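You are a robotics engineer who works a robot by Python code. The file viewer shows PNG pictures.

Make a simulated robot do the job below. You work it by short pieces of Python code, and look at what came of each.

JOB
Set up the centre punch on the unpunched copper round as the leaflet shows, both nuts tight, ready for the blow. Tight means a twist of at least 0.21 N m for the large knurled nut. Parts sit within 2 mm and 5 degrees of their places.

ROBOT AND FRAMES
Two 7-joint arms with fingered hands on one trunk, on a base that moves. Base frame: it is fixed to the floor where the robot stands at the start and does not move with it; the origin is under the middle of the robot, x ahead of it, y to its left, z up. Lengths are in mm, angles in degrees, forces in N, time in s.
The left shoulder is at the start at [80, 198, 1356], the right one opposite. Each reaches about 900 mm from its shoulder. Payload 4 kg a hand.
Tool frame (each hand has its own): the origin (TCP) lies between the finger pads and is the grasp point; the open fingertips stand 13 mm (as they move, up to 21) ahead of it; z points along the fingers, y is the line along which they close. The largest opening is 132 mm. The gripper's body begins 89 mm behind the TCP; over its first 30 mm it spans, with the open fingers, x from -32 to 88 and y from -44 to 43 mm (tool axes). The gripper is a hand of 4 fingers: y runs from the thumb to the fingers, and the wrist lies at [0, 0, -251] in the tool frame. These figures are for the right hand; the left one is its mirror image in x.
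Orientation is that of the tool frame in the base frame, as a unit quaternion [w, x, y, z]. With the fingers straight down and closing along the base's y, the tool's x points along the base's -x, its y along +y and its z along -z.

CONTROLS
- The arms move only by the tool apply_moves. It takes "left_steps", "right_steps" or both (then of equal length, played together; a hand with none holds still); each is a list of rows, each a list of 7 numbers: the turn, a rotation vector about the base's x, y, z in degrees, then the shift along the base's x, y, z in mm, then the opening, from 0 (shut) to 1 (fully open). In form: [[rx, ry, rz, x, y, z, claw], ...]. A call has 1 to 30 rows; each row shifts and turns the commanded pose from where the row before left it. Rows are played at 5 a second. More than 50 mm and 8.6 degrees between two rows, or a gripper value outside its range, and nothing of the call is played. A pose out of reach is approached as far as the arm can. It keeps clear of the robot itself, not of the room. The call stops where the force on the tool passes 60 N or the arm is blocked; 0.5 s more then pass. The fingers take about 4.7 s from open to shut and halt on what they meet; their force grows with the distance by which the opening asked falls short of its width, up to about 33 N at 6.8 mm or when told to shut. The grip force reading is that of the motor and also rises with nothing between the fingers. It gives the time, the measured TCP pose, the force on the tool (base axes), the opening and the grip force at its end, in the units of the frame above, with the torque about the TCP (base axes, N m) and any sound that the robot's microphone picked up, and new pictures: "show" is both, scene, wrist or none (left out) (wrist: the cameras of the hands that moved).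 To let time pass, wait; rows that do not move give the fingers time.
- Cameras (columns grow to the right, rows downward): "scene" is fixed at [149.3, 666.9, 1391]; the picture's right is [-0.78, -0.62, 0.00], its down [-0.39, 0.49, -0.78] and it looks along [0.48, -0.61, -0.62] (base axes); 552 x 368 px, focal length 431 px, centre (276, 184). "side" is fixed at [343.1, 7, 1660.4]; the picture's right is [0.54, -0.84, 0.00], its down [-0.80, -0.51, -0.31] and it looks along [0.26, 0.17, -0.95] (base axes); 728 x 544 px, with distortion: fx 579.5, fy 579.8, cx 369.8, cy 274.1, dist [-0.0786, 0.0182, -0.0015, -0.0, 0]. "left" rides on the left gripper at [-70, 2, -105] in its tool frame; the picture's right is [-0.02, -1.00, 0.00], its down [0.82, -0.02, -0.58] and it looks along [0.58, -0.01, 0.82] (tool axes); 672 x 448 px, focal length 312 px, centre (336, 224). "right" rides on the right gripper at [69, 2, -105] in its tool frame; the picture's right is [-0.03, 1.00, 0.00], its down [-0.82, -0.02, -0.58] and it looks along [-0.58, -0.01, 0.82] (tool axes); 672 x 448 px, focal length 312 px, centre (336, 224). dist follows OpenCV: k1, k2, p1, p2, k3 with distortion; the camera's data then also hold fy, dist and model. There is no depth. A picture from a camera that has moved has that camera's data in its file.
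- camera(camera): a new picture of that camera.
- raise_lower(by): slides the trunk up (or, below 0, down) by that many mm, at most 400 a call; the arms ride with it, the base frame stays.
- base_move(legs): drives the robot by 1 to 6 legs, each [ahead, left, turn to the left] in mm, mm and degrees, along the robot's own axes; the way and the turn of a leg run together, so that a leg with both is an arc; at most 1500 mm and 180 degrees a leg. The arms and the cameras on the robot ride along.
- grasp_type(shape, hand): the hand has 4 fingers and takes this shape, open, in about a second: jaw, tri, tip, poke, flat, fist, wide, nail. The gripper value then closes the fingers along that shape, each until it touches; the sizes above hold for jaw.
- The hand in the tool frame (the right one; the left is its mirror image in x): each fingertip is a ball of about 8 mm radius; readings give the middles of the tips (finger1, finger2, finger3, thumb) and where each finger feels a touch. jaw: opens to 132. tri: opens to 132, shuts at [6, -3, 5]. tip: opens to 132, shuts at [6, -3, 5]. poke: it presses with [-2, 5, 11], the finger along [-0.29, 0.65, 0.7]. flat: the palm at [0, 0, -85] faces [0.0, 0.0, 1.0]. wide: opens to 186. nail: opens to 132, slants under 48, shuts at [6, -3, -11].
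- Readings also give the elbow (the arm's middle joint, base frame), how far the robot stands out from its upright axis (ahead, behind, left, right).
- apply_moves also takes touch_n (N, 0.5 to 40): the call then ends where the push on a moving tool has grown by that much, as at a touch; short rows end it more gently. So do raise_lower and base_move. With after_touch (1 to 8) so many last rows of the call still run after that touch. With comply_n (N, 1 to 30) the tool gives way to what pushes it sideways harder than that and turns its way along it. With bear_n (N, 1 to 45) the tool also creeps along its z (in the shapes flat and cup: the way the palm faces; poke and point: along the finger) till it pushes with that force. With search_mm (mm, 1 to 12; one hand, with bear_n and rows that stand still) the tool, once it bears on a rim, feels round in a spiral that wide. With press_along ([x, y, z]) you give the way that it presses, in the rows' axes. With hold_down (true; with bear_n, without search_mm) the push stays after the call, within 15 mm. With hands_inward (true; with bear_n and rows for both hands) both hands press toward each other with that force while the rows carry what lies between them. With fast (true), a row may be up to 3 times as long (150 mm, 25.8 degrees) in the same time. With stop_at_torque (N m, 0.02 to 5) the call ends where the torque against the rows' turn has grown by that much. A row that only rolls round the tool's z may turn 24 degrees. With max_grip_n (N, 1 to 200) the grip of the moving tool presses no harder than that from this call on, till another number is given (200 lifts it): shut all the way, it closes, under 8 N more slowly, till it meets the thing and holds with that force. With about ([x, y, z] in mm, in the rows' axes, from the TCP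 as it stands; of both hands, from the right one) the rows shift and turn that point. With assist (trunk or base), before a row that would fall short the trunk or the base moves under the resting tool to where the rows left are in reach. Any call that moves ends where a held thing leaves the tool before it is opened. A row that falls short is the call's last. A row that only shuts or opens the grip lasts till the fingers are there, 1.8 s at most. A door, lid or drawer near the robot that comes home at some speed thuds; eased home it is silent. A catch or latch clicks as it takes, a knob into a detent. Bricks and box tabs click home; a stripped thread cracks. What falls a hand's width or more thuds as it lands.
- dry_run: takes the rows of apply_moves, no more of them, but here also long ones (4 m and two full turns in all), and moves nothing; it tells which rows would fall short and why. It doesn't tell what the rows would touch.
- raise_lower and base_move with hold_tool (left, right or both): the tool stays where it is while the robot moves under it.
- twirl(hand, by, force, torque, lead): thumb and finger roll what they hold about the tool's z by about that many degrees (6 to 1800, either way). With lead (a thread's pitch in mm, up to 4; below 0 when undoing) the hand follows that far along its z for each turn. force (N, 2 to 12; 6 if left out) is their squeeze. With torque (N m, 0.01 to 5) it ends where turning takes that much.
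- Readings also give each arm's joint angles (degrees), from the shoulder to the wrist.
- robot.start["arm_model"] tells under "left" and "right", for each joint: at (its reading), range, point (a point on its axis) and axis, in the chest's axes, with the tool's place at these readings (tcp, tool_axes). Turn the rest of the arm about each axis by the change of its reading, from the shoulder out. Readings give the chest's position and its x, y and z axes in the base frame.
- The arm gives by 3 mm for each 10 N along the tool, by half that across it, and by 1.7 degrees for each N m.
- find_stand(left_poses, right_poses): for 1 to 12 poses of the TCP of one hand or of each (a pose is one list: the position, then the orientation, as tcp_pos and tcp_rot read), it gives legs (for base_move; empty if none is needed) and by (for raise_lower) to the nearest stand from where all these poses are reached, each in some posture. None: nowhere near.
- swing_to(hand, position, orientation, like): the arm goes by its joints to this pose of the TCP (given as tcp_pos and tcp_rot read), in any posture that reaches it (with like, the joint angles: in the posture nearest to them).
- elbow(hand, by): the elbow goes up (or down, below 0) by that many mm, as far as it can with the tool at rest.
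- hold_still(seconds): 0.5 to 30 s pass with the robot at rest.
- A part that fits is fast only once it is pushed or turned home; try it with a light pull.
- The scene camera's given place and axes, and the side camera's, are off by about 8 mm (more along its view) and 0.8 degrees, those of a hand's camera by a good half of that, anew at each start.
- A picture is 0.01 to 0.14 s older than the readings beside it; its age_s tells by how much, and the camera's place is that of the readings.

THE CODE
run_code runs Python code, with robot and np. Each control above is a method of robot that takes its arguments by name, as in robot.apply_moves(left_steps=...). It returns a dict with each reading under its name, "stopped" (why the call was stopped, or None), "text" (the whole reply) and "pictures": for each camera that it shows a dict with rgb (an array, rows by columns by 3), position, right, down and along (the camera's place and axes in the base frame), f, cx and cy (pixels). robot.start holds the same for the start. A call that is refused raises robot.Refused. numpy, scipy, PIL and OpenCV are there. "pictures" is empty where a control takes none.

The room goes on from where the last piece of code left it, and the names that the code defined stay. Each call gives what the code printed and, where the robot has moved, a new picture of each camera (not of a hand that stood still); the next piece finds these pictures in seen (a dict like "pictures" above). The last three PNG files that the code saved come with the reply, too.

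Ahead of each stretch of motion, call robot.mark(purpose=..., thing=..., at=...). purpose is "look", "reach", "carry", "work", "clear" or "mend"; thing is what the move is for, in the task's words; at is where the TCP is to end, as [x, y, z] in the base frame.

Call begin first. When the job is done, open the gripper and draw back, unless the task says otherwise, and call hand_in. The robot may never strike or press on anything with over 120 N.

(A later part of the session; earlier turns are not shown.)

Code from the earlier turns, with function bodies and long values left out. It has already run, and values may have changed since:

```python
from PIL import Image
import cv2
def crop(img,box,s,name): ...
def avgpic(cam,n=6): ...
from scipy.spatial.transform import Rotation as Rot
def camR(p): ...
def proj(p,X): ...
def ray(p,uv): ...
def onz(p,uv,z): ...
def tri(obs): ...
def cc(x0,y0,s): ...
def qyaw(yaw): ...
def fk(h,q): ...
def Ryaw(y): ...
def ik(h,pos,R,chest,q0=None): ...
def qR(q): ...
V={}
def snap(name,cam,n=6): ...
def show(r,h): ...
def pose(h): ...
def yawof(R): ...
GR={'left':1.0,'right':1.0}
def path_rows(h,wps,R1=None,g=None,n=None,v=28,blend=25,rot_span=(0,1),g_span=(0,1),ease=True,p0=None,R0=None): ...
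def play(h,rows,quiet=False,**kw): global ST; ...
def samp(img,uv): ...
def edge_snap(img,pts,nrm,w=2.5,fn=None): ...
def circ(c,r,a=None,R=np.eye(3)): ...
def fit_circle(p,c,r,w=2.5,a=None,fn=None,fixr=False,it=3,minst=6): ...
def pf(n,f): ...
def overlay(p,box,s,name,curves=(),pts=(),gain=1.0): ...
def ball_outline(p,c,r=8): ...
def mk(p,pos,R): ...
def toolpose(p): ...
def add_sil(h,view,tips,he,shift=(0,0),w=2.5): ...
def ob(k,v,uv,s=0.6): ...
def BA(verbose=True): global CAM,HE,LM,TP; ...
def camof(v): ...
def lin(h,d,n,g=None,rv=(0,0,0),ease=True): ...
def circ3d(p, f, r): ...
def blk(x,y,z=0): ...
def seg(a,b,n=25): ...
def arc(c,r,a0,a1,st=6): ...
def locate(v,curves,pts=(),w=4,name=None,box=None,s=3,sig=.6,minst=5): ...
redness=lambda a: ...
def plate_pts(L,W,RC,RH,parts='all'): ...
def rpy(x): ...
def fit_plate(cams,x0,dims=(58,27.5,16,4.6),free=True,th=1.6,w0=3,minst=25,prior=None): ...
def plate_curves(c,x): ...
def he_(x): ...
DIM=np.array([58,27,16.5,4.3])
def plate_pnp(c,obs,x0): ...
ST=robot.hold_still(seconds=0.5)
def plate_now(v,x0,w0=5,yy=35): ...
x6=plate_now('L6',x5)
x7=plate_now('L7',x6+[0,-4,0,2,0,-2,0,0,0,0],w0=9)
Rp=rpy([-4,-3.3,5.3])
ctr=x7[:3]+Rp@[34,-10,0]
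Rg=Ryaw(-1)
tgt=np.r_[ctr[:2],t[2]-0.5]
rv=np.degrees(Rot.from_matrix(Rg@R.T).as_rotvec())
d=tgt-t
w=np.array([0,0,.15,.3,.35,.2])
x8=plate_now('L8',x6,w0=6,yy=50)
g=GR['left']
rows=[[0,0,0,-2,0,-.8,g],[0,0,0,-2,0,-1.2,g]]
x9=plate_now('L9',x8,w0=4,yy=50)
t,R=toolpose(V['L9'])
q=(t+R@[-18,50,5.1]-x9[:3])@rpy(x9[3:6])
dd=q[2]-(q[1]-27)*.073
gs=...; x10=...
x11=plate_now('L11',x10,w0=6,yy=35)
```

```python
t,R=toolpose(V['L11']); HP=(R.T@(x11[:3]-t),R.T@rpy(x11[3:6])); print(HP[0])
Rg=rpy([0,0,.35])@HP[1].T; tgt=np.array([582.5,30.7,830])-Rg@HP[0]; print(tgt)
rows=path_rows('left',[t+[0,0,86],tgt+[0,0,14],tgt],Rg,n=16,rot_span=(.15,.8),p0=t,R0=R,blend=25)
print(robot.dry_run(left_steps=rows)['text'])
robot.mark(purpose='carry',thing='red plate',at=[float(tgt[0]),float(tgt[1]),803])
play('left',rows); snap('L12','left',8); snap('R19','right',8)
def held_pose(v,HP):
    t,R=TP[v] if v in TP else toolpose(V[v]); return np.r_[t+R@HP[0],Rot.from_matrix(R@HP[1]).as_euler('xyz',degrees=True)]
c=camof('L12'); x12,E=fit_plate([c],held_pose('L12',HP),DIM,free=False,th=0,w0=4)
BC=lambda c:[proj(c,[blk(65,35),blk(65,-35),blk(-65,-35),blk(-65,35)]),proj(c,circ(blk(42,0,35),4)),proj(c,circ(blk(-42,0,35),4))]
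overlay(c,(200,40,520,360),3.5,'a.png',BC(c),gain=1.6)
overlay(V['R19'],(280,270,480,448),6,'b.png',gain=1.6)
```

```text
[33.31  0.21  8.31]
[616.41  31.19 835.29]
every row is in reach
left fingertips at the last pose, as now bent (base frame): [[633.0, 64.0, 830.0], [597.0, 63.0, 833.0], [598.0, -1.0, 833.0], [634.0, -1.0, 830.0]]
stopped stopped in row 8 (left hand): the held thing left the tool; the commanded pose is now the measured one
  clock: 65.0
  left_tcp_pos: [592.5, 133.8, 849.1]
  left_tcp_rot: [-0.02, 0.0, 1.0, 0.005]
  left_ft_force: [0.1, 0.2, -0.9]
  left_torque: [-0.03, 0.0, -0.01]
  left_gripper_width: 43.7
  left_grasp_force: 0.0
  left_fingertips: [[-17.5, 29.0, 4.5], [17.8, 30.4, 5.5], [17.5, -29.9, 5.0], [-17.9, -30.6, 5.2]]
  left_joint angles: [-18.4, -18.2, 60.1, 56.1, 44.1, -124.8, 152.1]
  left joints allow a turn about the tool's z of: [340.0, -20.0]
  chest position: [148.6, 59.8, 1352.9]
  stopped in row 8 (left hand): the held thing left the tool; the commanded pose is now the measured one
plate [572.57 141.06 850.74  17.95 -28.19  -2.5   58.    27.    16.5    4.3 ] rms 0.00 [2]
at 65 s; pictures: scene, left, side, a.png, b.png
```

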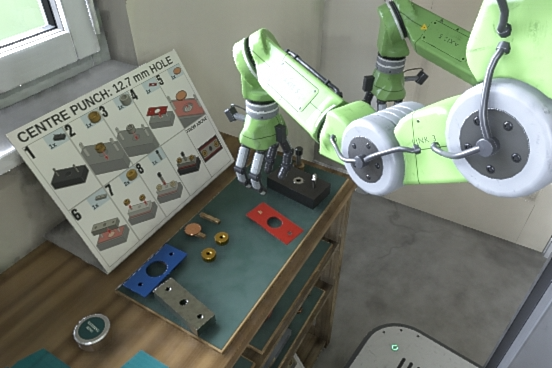

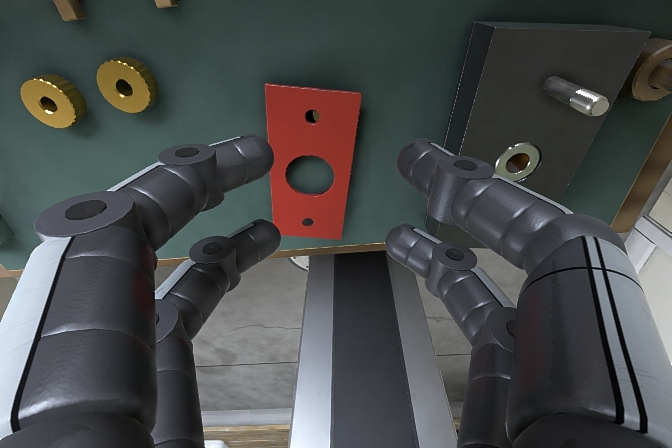

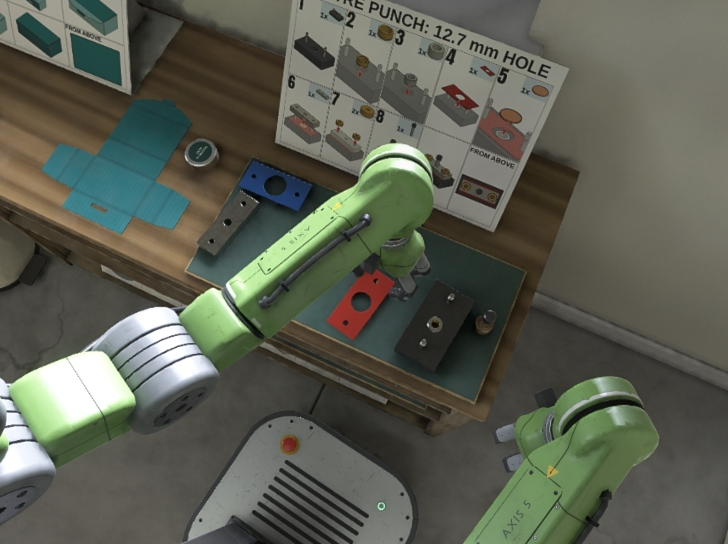

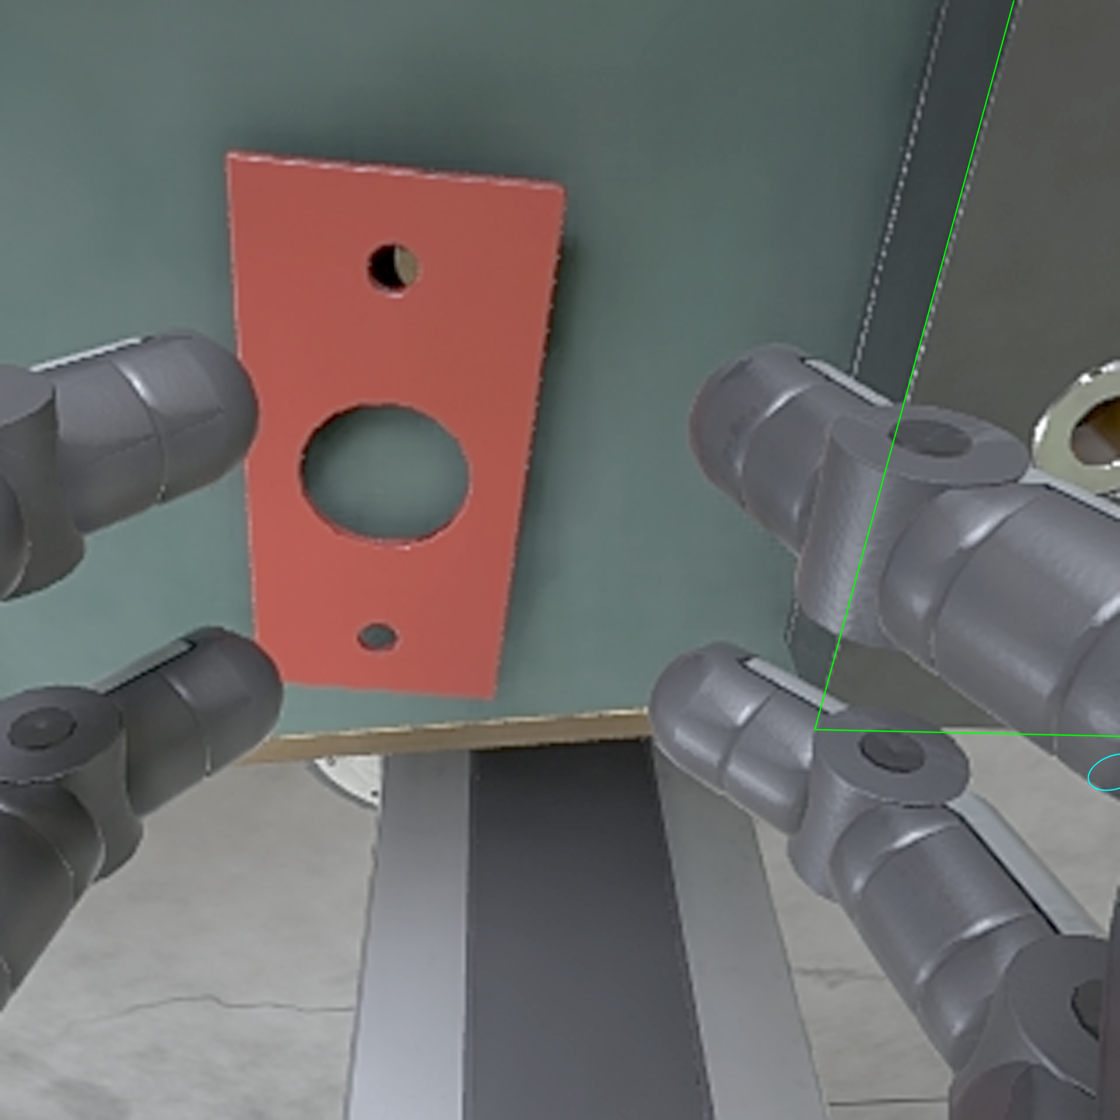

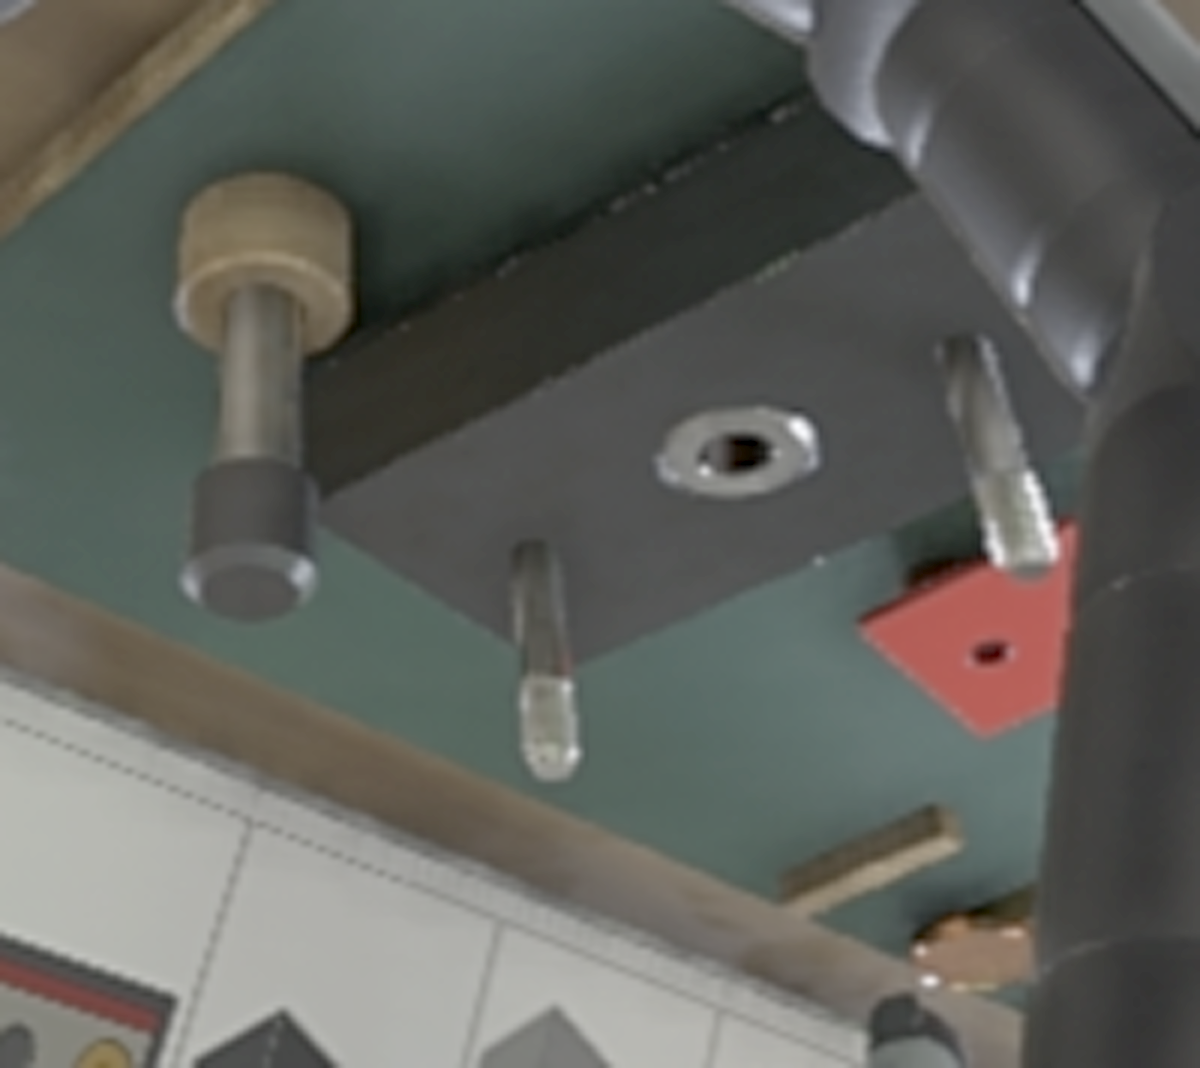

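```python
l12=cc(200,40,3.5)
x=plate_pnp(c,{k:l12(*uv) for k,uv in dict(F=(394,269),N=(378,637),C=(385,474),FR=(566,188),NR=(495,698),FL=(227,155)).items()},x10[:6])
x12,E=fit_plate([c],x,DIM,free=False,th=0,w0=2)
print(ST['text']); print(toolpose(V['L12'])[0])
overlay(V['L11'],(225,115,325,265),8,'a.png',[ball_outline(mk(V['L11'],*HE['left']),[a,32.4,5.1]) for a in(18,-18)],gain=2)
overlay(V['L10'],(215,115,315,265),8,'b.png',[ball_outline(mk(V['L10'],*HE['left']),[a,39,5.1]) for a in(18,-18)],gain=2)
overlay(V['L10'],(285,125,435,215),8,'c.png',gain=1.5)
```

```text
pnp [556.2  151.46 755.73  -0.18  -5.04  -3.66] rms 0.30
plate [556.85 151.48 757.33   0.55  -4.85  -3.77  58.    27.    16.5    4.3 ] rms 0.25 [95]
clock: 65.0
left_tcp_pos: [592.5, 133.8, 849.1]
left_tcp_rot: [-0.02, 0.0, 1.0, 0.005]
left_ft_force: [0.1, 0.2, -0.9]
left_torque: [-0.03, 0.0, -0.01]
left_gripper_width: 43.7
left_grasp_force: 0.0
left_shape: jaw
left_fingertips: [[-17.5, 29.0, 4.5], [17.8, 30.4, 5.5], [17.5, -29.9, 5.0], [-17.9, -30.6, 5.2]]
left_joint angles: [-18.4, -18.2, 60.1, 56.1, 44.1, -124.8, 152.1]
left_elbow: [310.6, 230.6, 1091.5]
right_tcp_pos: [494.2, -161.3, 856.7]
right_tcp_rot: [0.001, -0.42, 0.908, 0.001]
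right_ft_force: [0.0, -0.2, -0.1]
right_torque: [-0.01, 0.0, 0.01]
right_gripper_width: 31.9
right_grasp_force: 0.0
right_shape: tip
right_fingertips: [[17.8, 23.2, 4.7], [-18.2, 22.8, 5.5], [-18.3, -23.2, 4.7], [17.5, -24.1, 4.6]]
right_joint angles: [5.2, -43.6, 57.8, 88.4, 134.0, 128.4, -10.9]
right_elbow: [189.1, -132.3, 1078.3]
left joints allow a turn about the tool's z of: [340.0, -20.0]
trunk travel left (down, up): [-763.0, 77.0]
robot x, y, heading: [149.3, 59.8, -0.1]
stands out: [545.0, 275.0, 283.0, 300.0]
chest position: [148.6, 59.8, 1352.9]
chest axes: [[1.0, 0.0, -0.0013], [0.0, 1.0, 0.0006], [0.0013, -0.0006, 1.0]]
stopped in row 8 (left hand): the held thing left the tool; the commanded pose is now the measured one
[592.27 134.11 848.42]
at 65 s; pictures: a.png, b.png, c.png
```

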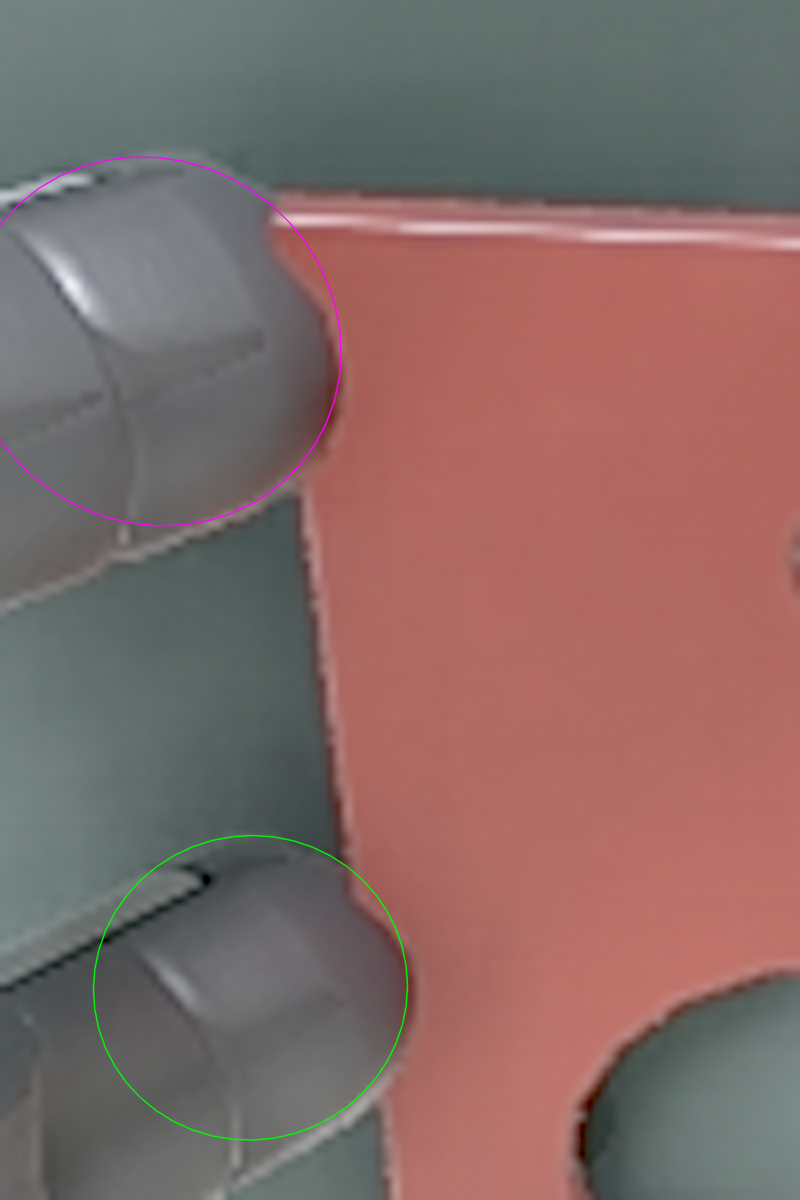

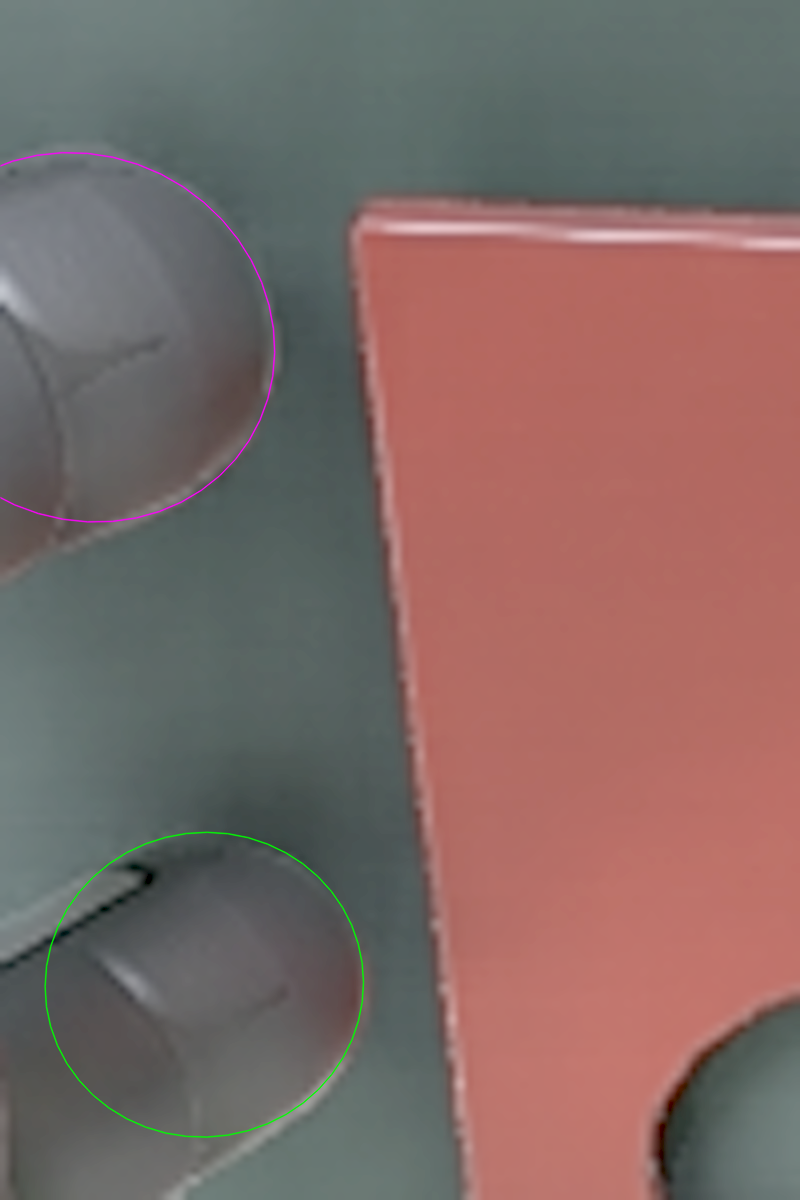

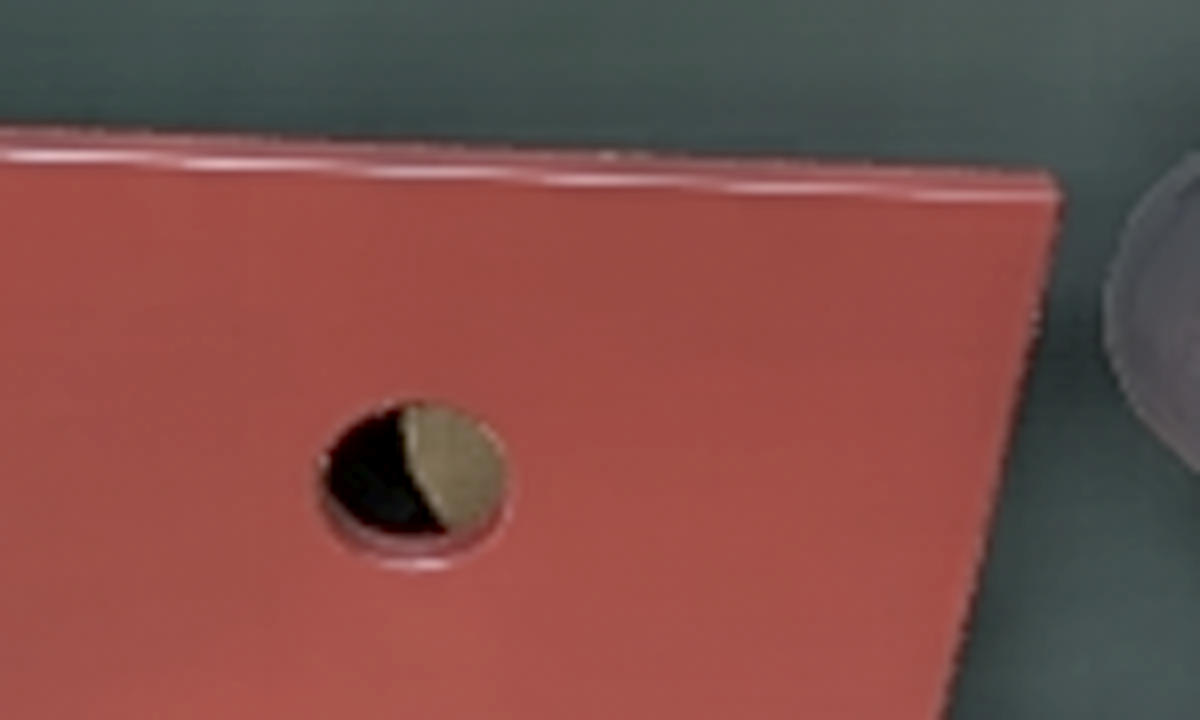

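```python
def two(va,vb,box,s,name,gain=2):
    ims=[]
    for v in (va,vb):
        x0,y0,x1,y1=box; im=cv2.resize(np.ascontiguousarray(V[v]['rgb'][y0:y1,x0:x1]),None,fx=s,fy=s,interpolation=cv2.INTER_CUBIC); ims.append((255*(im/255.)**(1/gain)).astype(np.uint8))
    Image.fromarray(np.hstack(ims)).save(name)
two('L10','L11',(380,130,470,280),7,'a.png')
def track(va,vb,c0,r,guess):
    A=cv2.cvtColor(V[va]['rgb'],cv2.COLOR_RGB2GRAY).astype(np.float32); B=cv2.cvtColor(V[vb]['rgb'],cv2.COLOR_RGB2GRAY).astype(np.float32)
    k=4; A=cv2.resize(A,None,fx=k,fy=k,interpolation=cv2.INTER_CUBIC);B=cv2.resize(B,None,fx=k,fy=k,interpolation=cv2.INTER_CUBIC)
    x,y=int(c0[0]*k),int(c0[1]*k); T=A[y-r*k:y+r*k,x-r*k:x+r*k]; gx,gy=int(guess[0]*k),int(guess[1]*k); m=8*k
    S=B[y+gy-r*k-m:y+gy+r*k+m,x+gx-r*k-m:x+gx+r*k+m]; res=cv2.matchTemplate(S,T,cv2.TM_CCOEFF_NORMED); _,mx,_,l=cv2.minMaxLoc(res)
    return np.array(c0)+[(gx+l[0]-m)/k,(gy+l[1]-m)/k],mx
pt=mk(V['L10'],*HE['left'])
def onx(uv,x):
    o,d=ray(pt,uv); return o+d*(x-o[0])/d[0]
for nm,c0,gs,xx in [('farL joint',(160,153.5),(19,0),-27.5),('nearL joint',(191,250.5),(15,-2),8.5),('farR joint',(492.5,167.5),(-18,0),-27.5),('nearR joint',(475,257),(-15,-2),8.5),('farL tip',(226,157),(17,0),-25.5),('nearL tip',(242,238),(16,0),10.5),('farR tip',(446,160),(-16,0),-25.5),('nearR tip',(423,242),(-16,0),10.5)]:
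    u,m=track('L10','L11',c0,10,gs); print(nm,onx(c0,xx),onx(u,xx),round(m,2))
```

```text
farL joint [-27.5   49.98 -15.35] [-27.5   44.74 -14.05] 0.97
nearL joint [  8.5   49.95 -14.92] [  8.5   44.94 -13.77] 0.94
farR joint [-27.5  -43.47 -18.77] [-27.5  -38.43 -18.6 ] 0.95
nearR joint [  8.5  -50.23 -14.78] [  8.5  -45.13 -13.74] 0.96
farL tip [-25.5   32.7  -11.89] [-25.5   27.01 -11.87] 0.97
nearL tip [10.5  35.03 -4.51] [10.5  29.11 -4.58] 0.94
farR tip [-25.5  -33.56  -9.62] [-25.5  -27.96 -10.  ] 0.99
nearR tip [ 10.5  -34.46  -4.25] [ 10.5  -28.08  -4.82] 0.94
at 65 s; pictures: a.png
```

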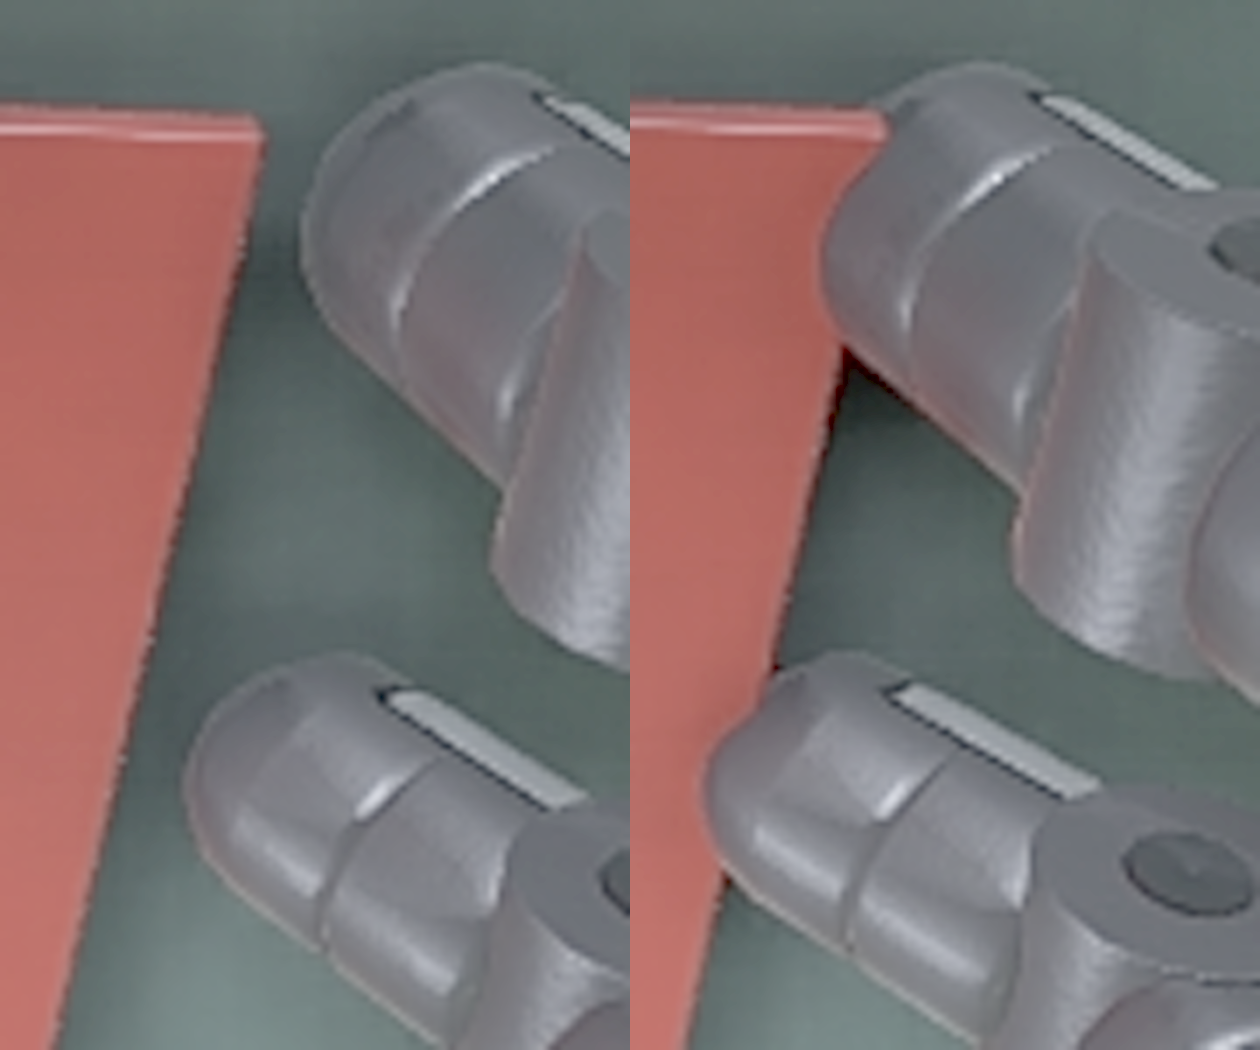

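```python
xa=(x12[:6]+x)/2; Rp=rpy(xa[3:6]); ctr=xa[:3]+Rp@[37,0,0]
Rg=rpy([0,-1.5,-3.7])@Ryaw(0); tgt=np.r_[ctr[:2],764.3]; print(tgt)
p0,R0=toolpose(V['L12'])
robot.mark(purpose='mend',thing='red plate',at=[float(v) for v in tgt])
rows=path_rows('left',[tgt+[0,0,40],tgt+[0,0,7]],Rg,g=64/132,n=8,g_span=(0,.6),rot_span=(0,.7),p0=p0,R0=R0)
play('left',rows); snap('L13','left',8)
x13=plate_now('L13',xa,w0=5,yy=40)
```

```text
[593.31 149.08 764.3 ]
stopped None
  clock: 67.0
  left_tcp_pos: [594.3, 150.6, 771.3]
  left_tcp_rot: [0.012, 0.031, 0.999, 0.0]
  left_ft_force: [-0.6, 0.5, 0.3]
  left_torque: [0.0, -0.01, 0.04]
  left_gripper_width: 63.0
  left_grasp_force: 0.1
  left_fingertips: [[-17.5, 39.6, 5.1], [18.8, 40.0, 5.6], [17.4, -40.3, 4.9], [-18.1, -40.4, 4.6]]
  left_joint angles: [-16.6, -16.5, 47.6, 57.3, 32.8, -105.2, 136.2]
  left joints allow a turn about the tool's z of: [310.0, -40.0]
  chest position: [148.6, 60.2, 1352.9]
plate [556.14 150.72 757.02   0.28  -5.03  -3.76  58.    27.    16.5    4.3 ] rms 0.24 [100]
[593.54 149.69 771.17]
tips in plate frame [[ 55.97  41.53   4.44]
 [ 56.3  -38.47   4.74]
 [ 20.04  41.39   6.71]
 [ 20.37 -38.61   7.01]]
at 67 s; pictures: scene, left, side, a.png
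```

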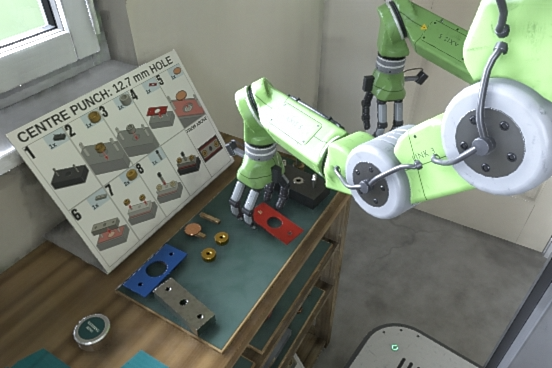

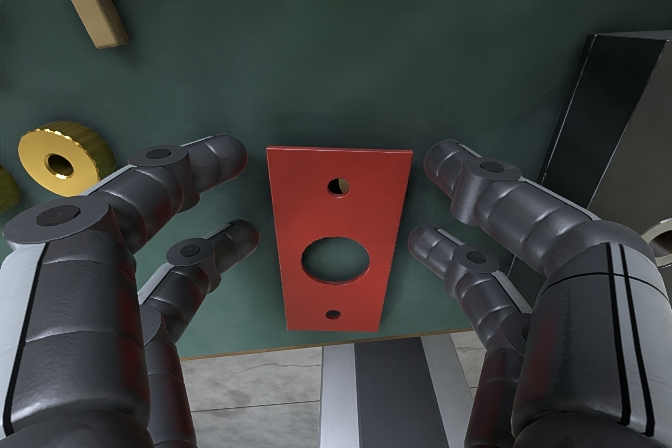

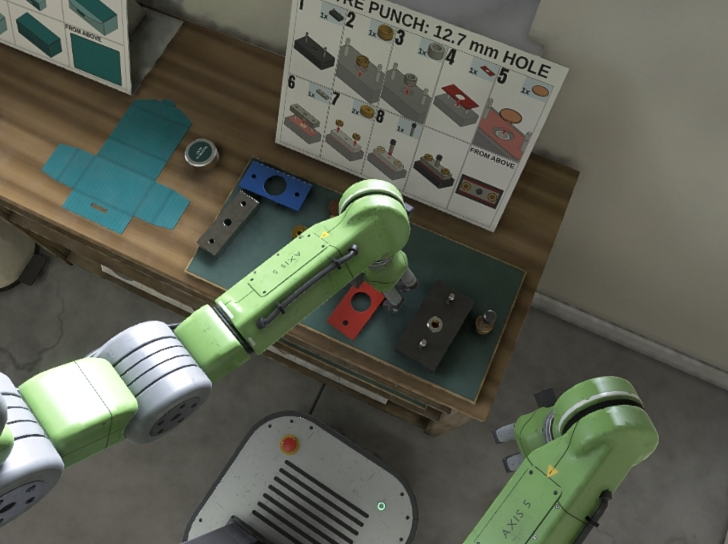

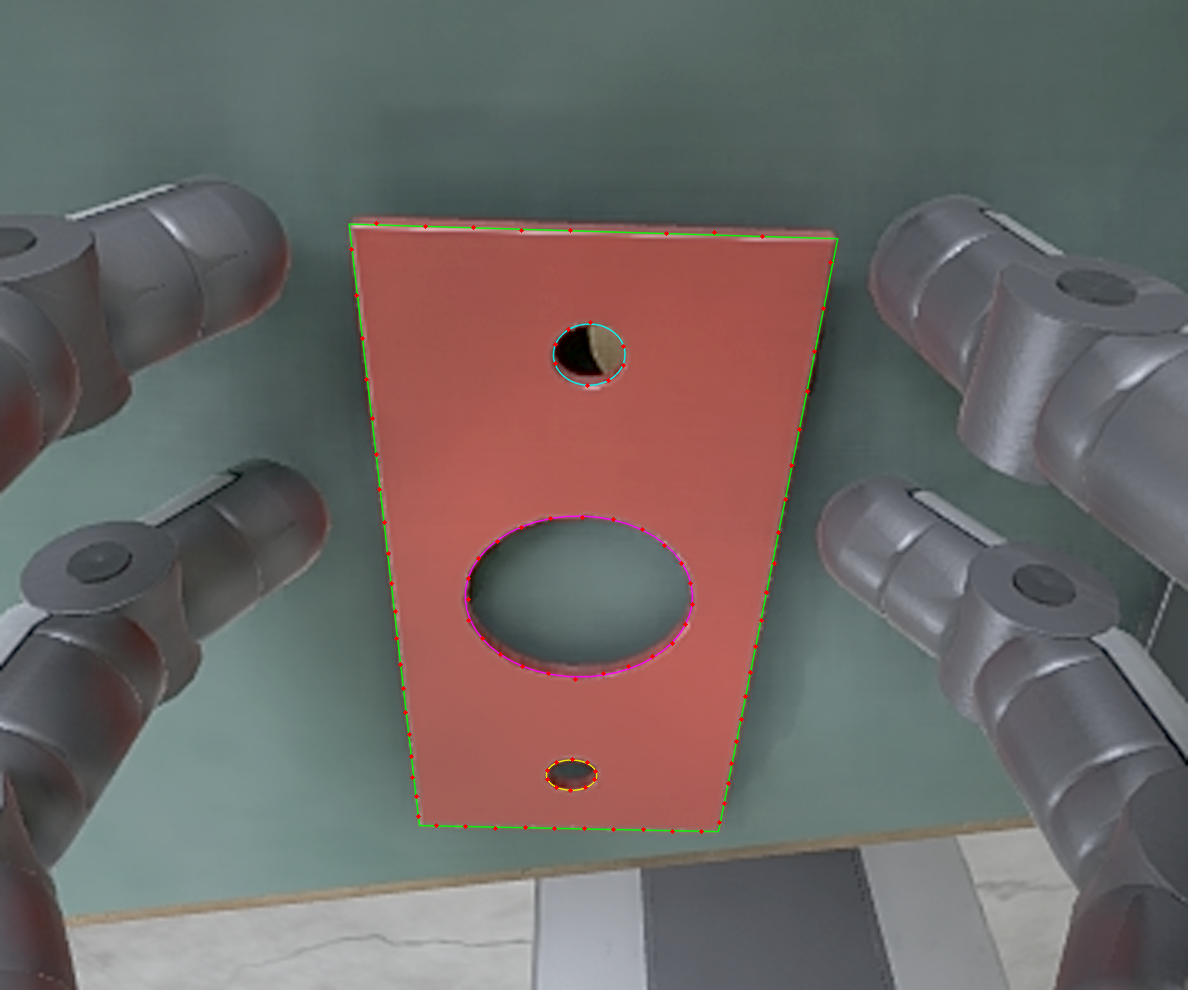

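```python
g=GR['left']
rows=[[0,0,0,-.5,-.8,-2.5,g],[0,0,0,-.3,-.6,-2.5,g],[0,0,0,0,0,-1.4,g]]+[[0,0,0,0,0,0,g/132] for g in (61,58,55,52,44,44)]
play('left',rows,max_grip_n=7); snap('L14','left',8)
x14=plate_now('L14',x13,w0=5,yy=33)
```

```text
stopped None
  clock: 69.3
  left_tcp_pos: [594.2, 147.4, 765.3]
  left_tcp_rot: [0.012, 0.032, 0.999, 0.0]
  left_ft_force: [0.5, 0.8, 0.7]
  left_mean force: [0.16, 0.17, 1.58]
  left_torque: [0.04, 0.01, 0.01]
  left_gripper_width: 50.0
  left_grasp_force: 7.2
  left_fingertips: [[-17.9, 32.5, 5.3], [18.3, 32.4, 5.0], [18.1, -32.8, 5.0], [-18.2, -33.1, 4.6]]
  left_touch: [[-18.1, 27.0, 5.7], [19.0, 27.4, 7.3], [19.7, -26.4, 6.3], [-18.5, -26.9, 5.9]]
  left_joint angles: [-17.1, -15.8, 46.6, 56.6, 32.2, -103.9, 136.1]
  left joints allow a turn about the tool's z of: [310.0, -40.0]
  chest position: [148.4, 60.2, 1352.9]
plate [556.41 149.81 756.63   0.41  -4.99  -4.51  58.    27.    16.5    4.3 ] rms 0.25 [93]
[593.46 146.95 764.69]
tips in plate frame [[ 54.81  33.36  -1.58]
 [ 55.92 -32.63  -1.26]
 [ 18.89  32.77   0.68]
 [ 19.99 -33.22   1.  ]]
at 69 s; pictures: scene, left, side, a.png
```

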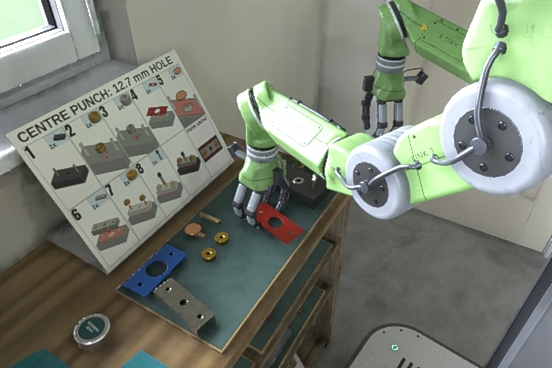

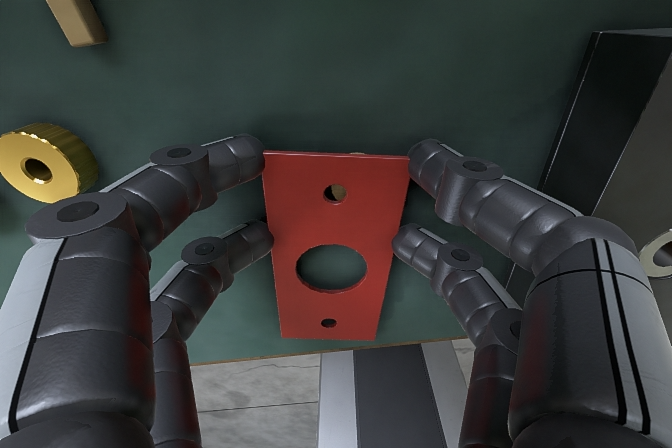

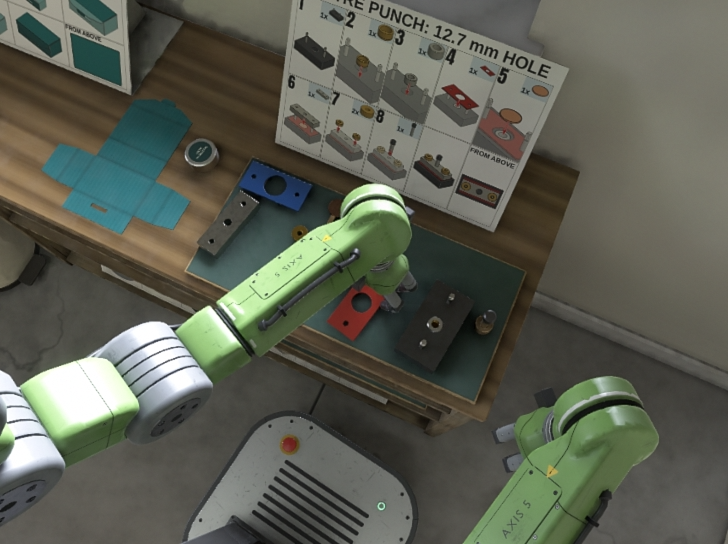

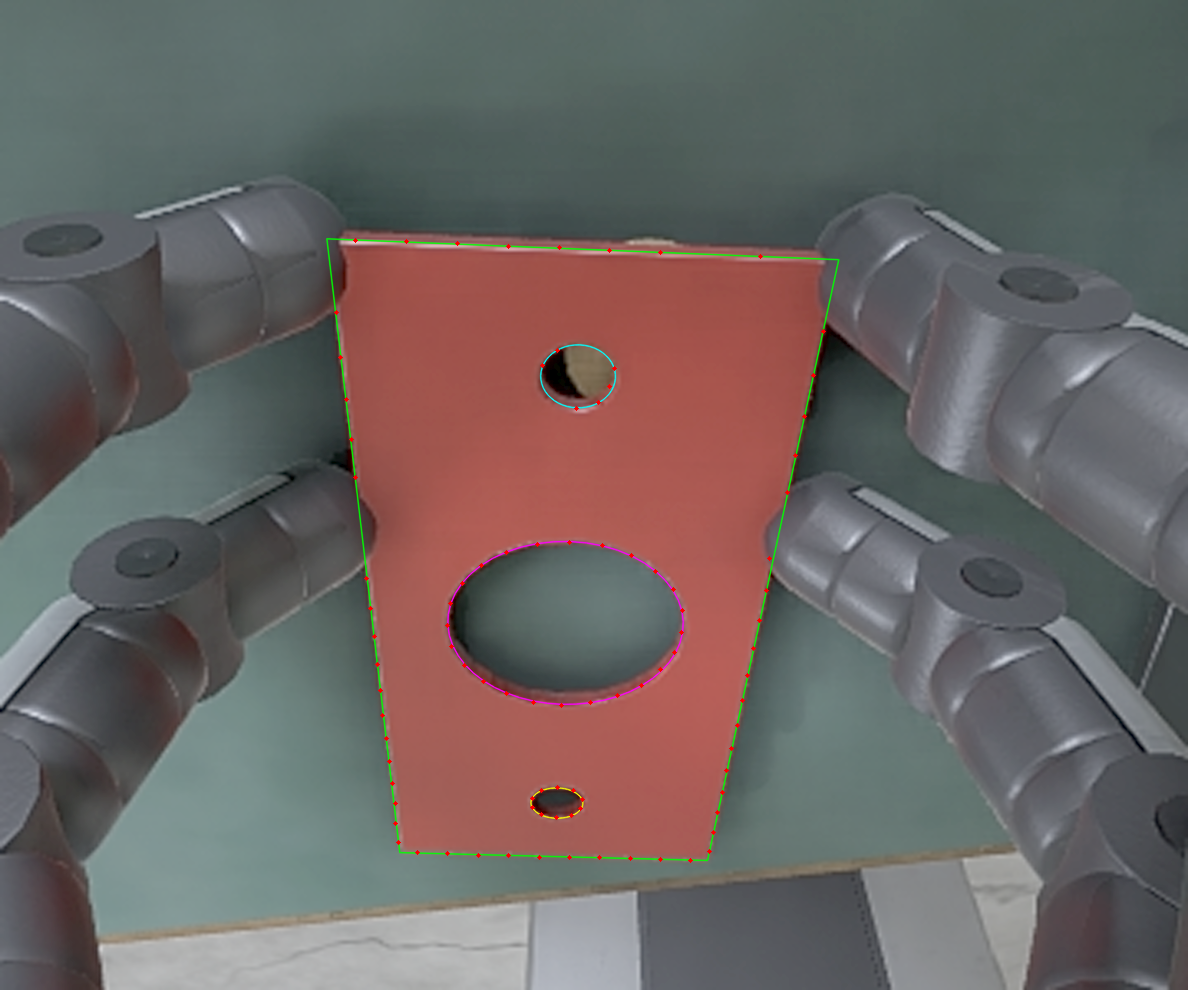

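```python
g=GR['left']
rows=[[0,-.7,0,0,0,1.4,g],[0,-.7,0,1,-.5,1.4,g],[0,-.3,0,3,-1.4,.6,g]]+lin('left',[13.9,-6.5,0],4)
robot.mark(purpose='mend',thing='red plate',at=[611,139,768])
play('left',rows); snap('L15','left',8)
t,R=toolpose(V['L14']); HP=(R.T@(x14[:3]-t),R.T@rpy(x14[3:6]))
x15=plate_now('L15',held_pose('L15',HP),w0=5,yy=33)
```

```text
stopped None
  clock: 71.1
  left_tcp_pos: [611.3, 139.9, 768.3]
  left_tcp_rot: [0.029, 0.03, 0.999, -0.002]
  left_ft_force: [0.5, 0.1, 0.5]
  left_torque: [0.01, 0.0, 0.03]
  left_gripper_width: 50.0
  left_grasp_force: 6.9
  left_fingertips: [[-17.9, 32.5, 5.3], [18.3, 32.4, 5.0], [18.1, -32.8, 5.0], [-18.2, -33.1, 4.6]]
  left_touch: [[-18.0, 27.0, 4.8], [18.0, 27.5, 4.6], [17.1, -26.8, 4.1], [-18.6, -26.6, 5.2]]
  left_joint angles: [-17.6, -13.1, 45.6, 55.2, 30.8, -101.8, 135.7]
  left joints allow a turn about the tool's z of: [310.0, -40.0]
  chest position: [148.6, 60.1, 1352.9]
plate [574.35 141.82 758.38   0.17  -7.04  -4.4   58.    27.    16.5    4.3 ] rms 0.27 [95]
[611.15 139.08 767.88]
tips in plate frame [[ 54.87  33.38  -1.43]
 [ 55.97 -32.61  -1.27]
 [ 18.95  32.79   0.89]
 [ 20.05 -33.2    1.05]]
at 71 s; pictures: scene, left, side, a.png
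```

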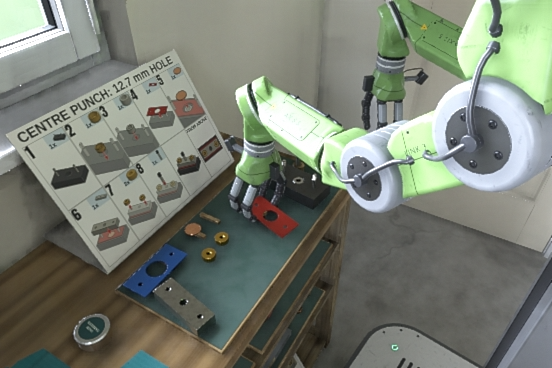

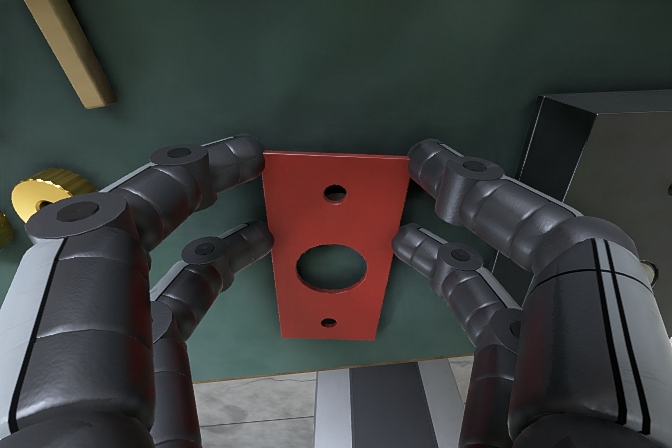

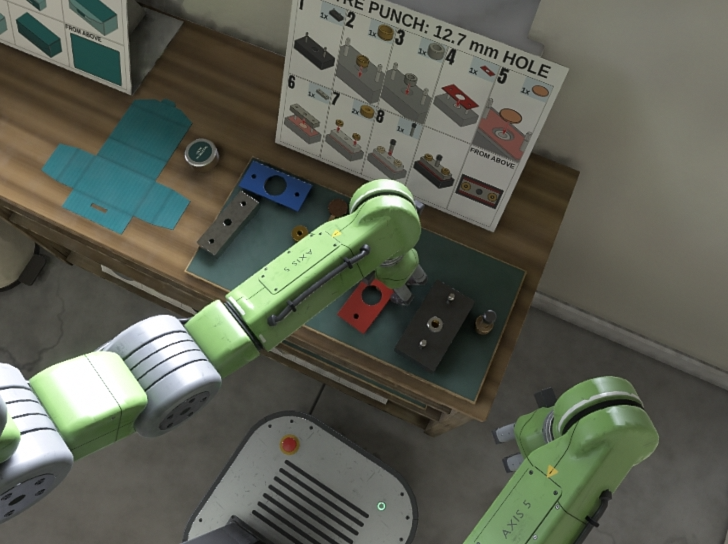

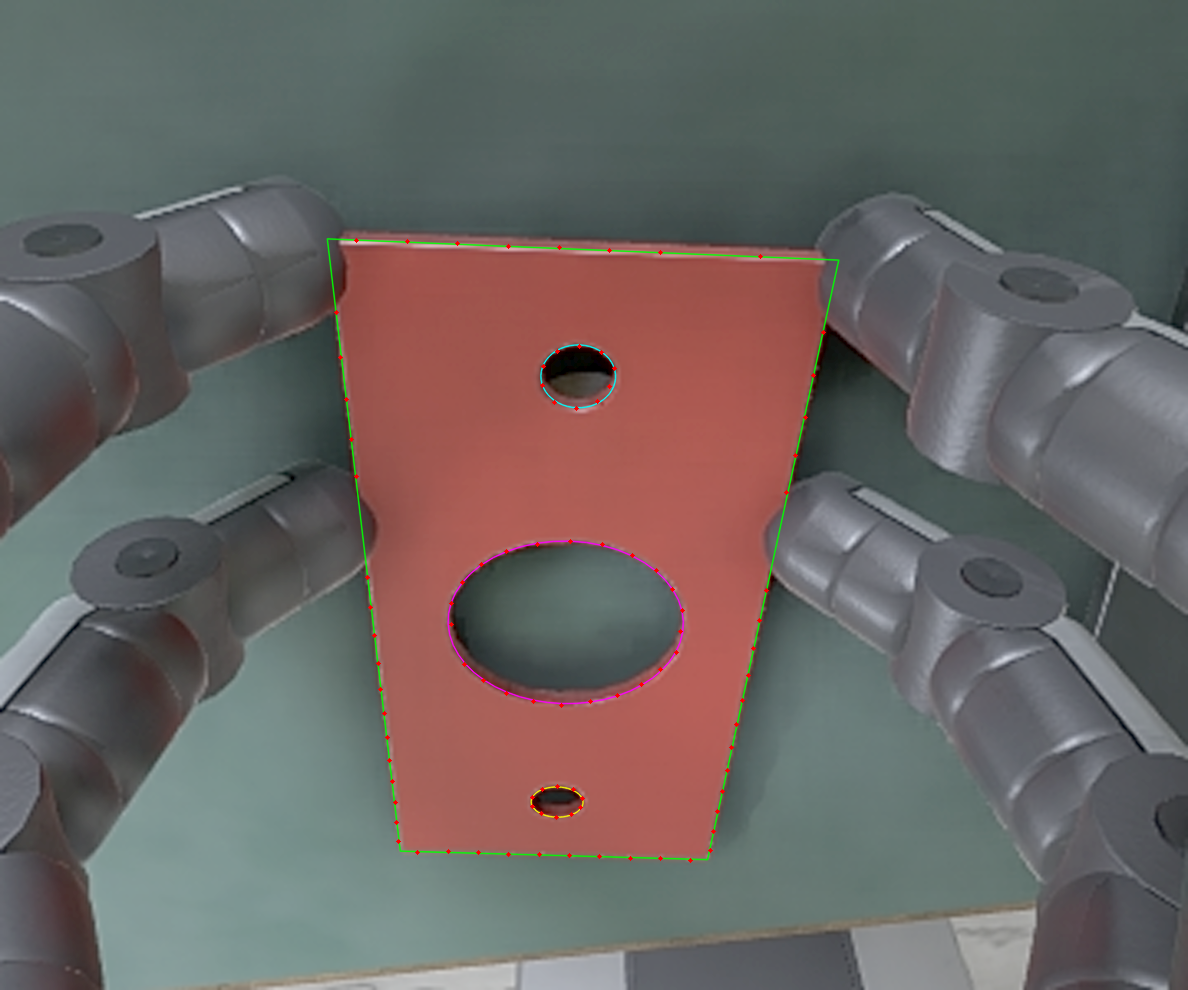

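```python
rows=[[0,.4,0,0,0,-.8,50/132],[0,0,0,0,0,0,54/132],[0,0,0,0,0,0,58/132],[0,0,0,0,0,0,62/132]]
play('left',rows,quiet=True)
g=62/132
play('left',[[0,-.6,0,-1,0,-1,g],[0,-.6,0,-1,0,-.9,g]]); snap('L16','left',8)
x16=plate_now('L16',x15,w0=5,yy=39)
```

```text
stopped None
  clock: 73.3
  left_tcp_pos: [608.0, 141.0, 765.7]
  left_tcp_rot: [0.033, 0.032, 0.999, -0.001]
  left_ft_force: [0.6, 0.6, 0.8]
  left_torque: [0.02, 0.02, -0.02]
  left_gripper_width: 61.3
  left_grasp_force: 0.1
  left_fingertips: [[-17.6, 37.8, 5.8], [17.9, 38.8, 5.1], [17.6, -38.7, 4.5], [-17.8, -39.0, 5.8]]
  left_touch: [-, [22.4, 40.6, 13.7], [22.3, -40.1, 14.1], -]
  left_joint angles: [-17.7, -14.0, 45.5, 55.9, 30.2, -100.8, 135.4]
  left joints allow a turn about the tool's z of: [310.0, -40.0]
  chest position: [148.2, 60.1, 1353.0]
plate [573.13 142.31 757.28   0.33  -6.23  -4.53  58.    27.    16.5    4.3 ] rms 0.21 [99]
[608.31 140.5  765.31]
tips in plate frame [[ 53.01  40.26  -1.87]
 [ 54.29 -37.73  -1.52]
 [ 17.05  39.67  -0.35]
 [ 18.32 -38.31   0.  ]]
at 73 s; pictures: scene, left, side, a.png
```

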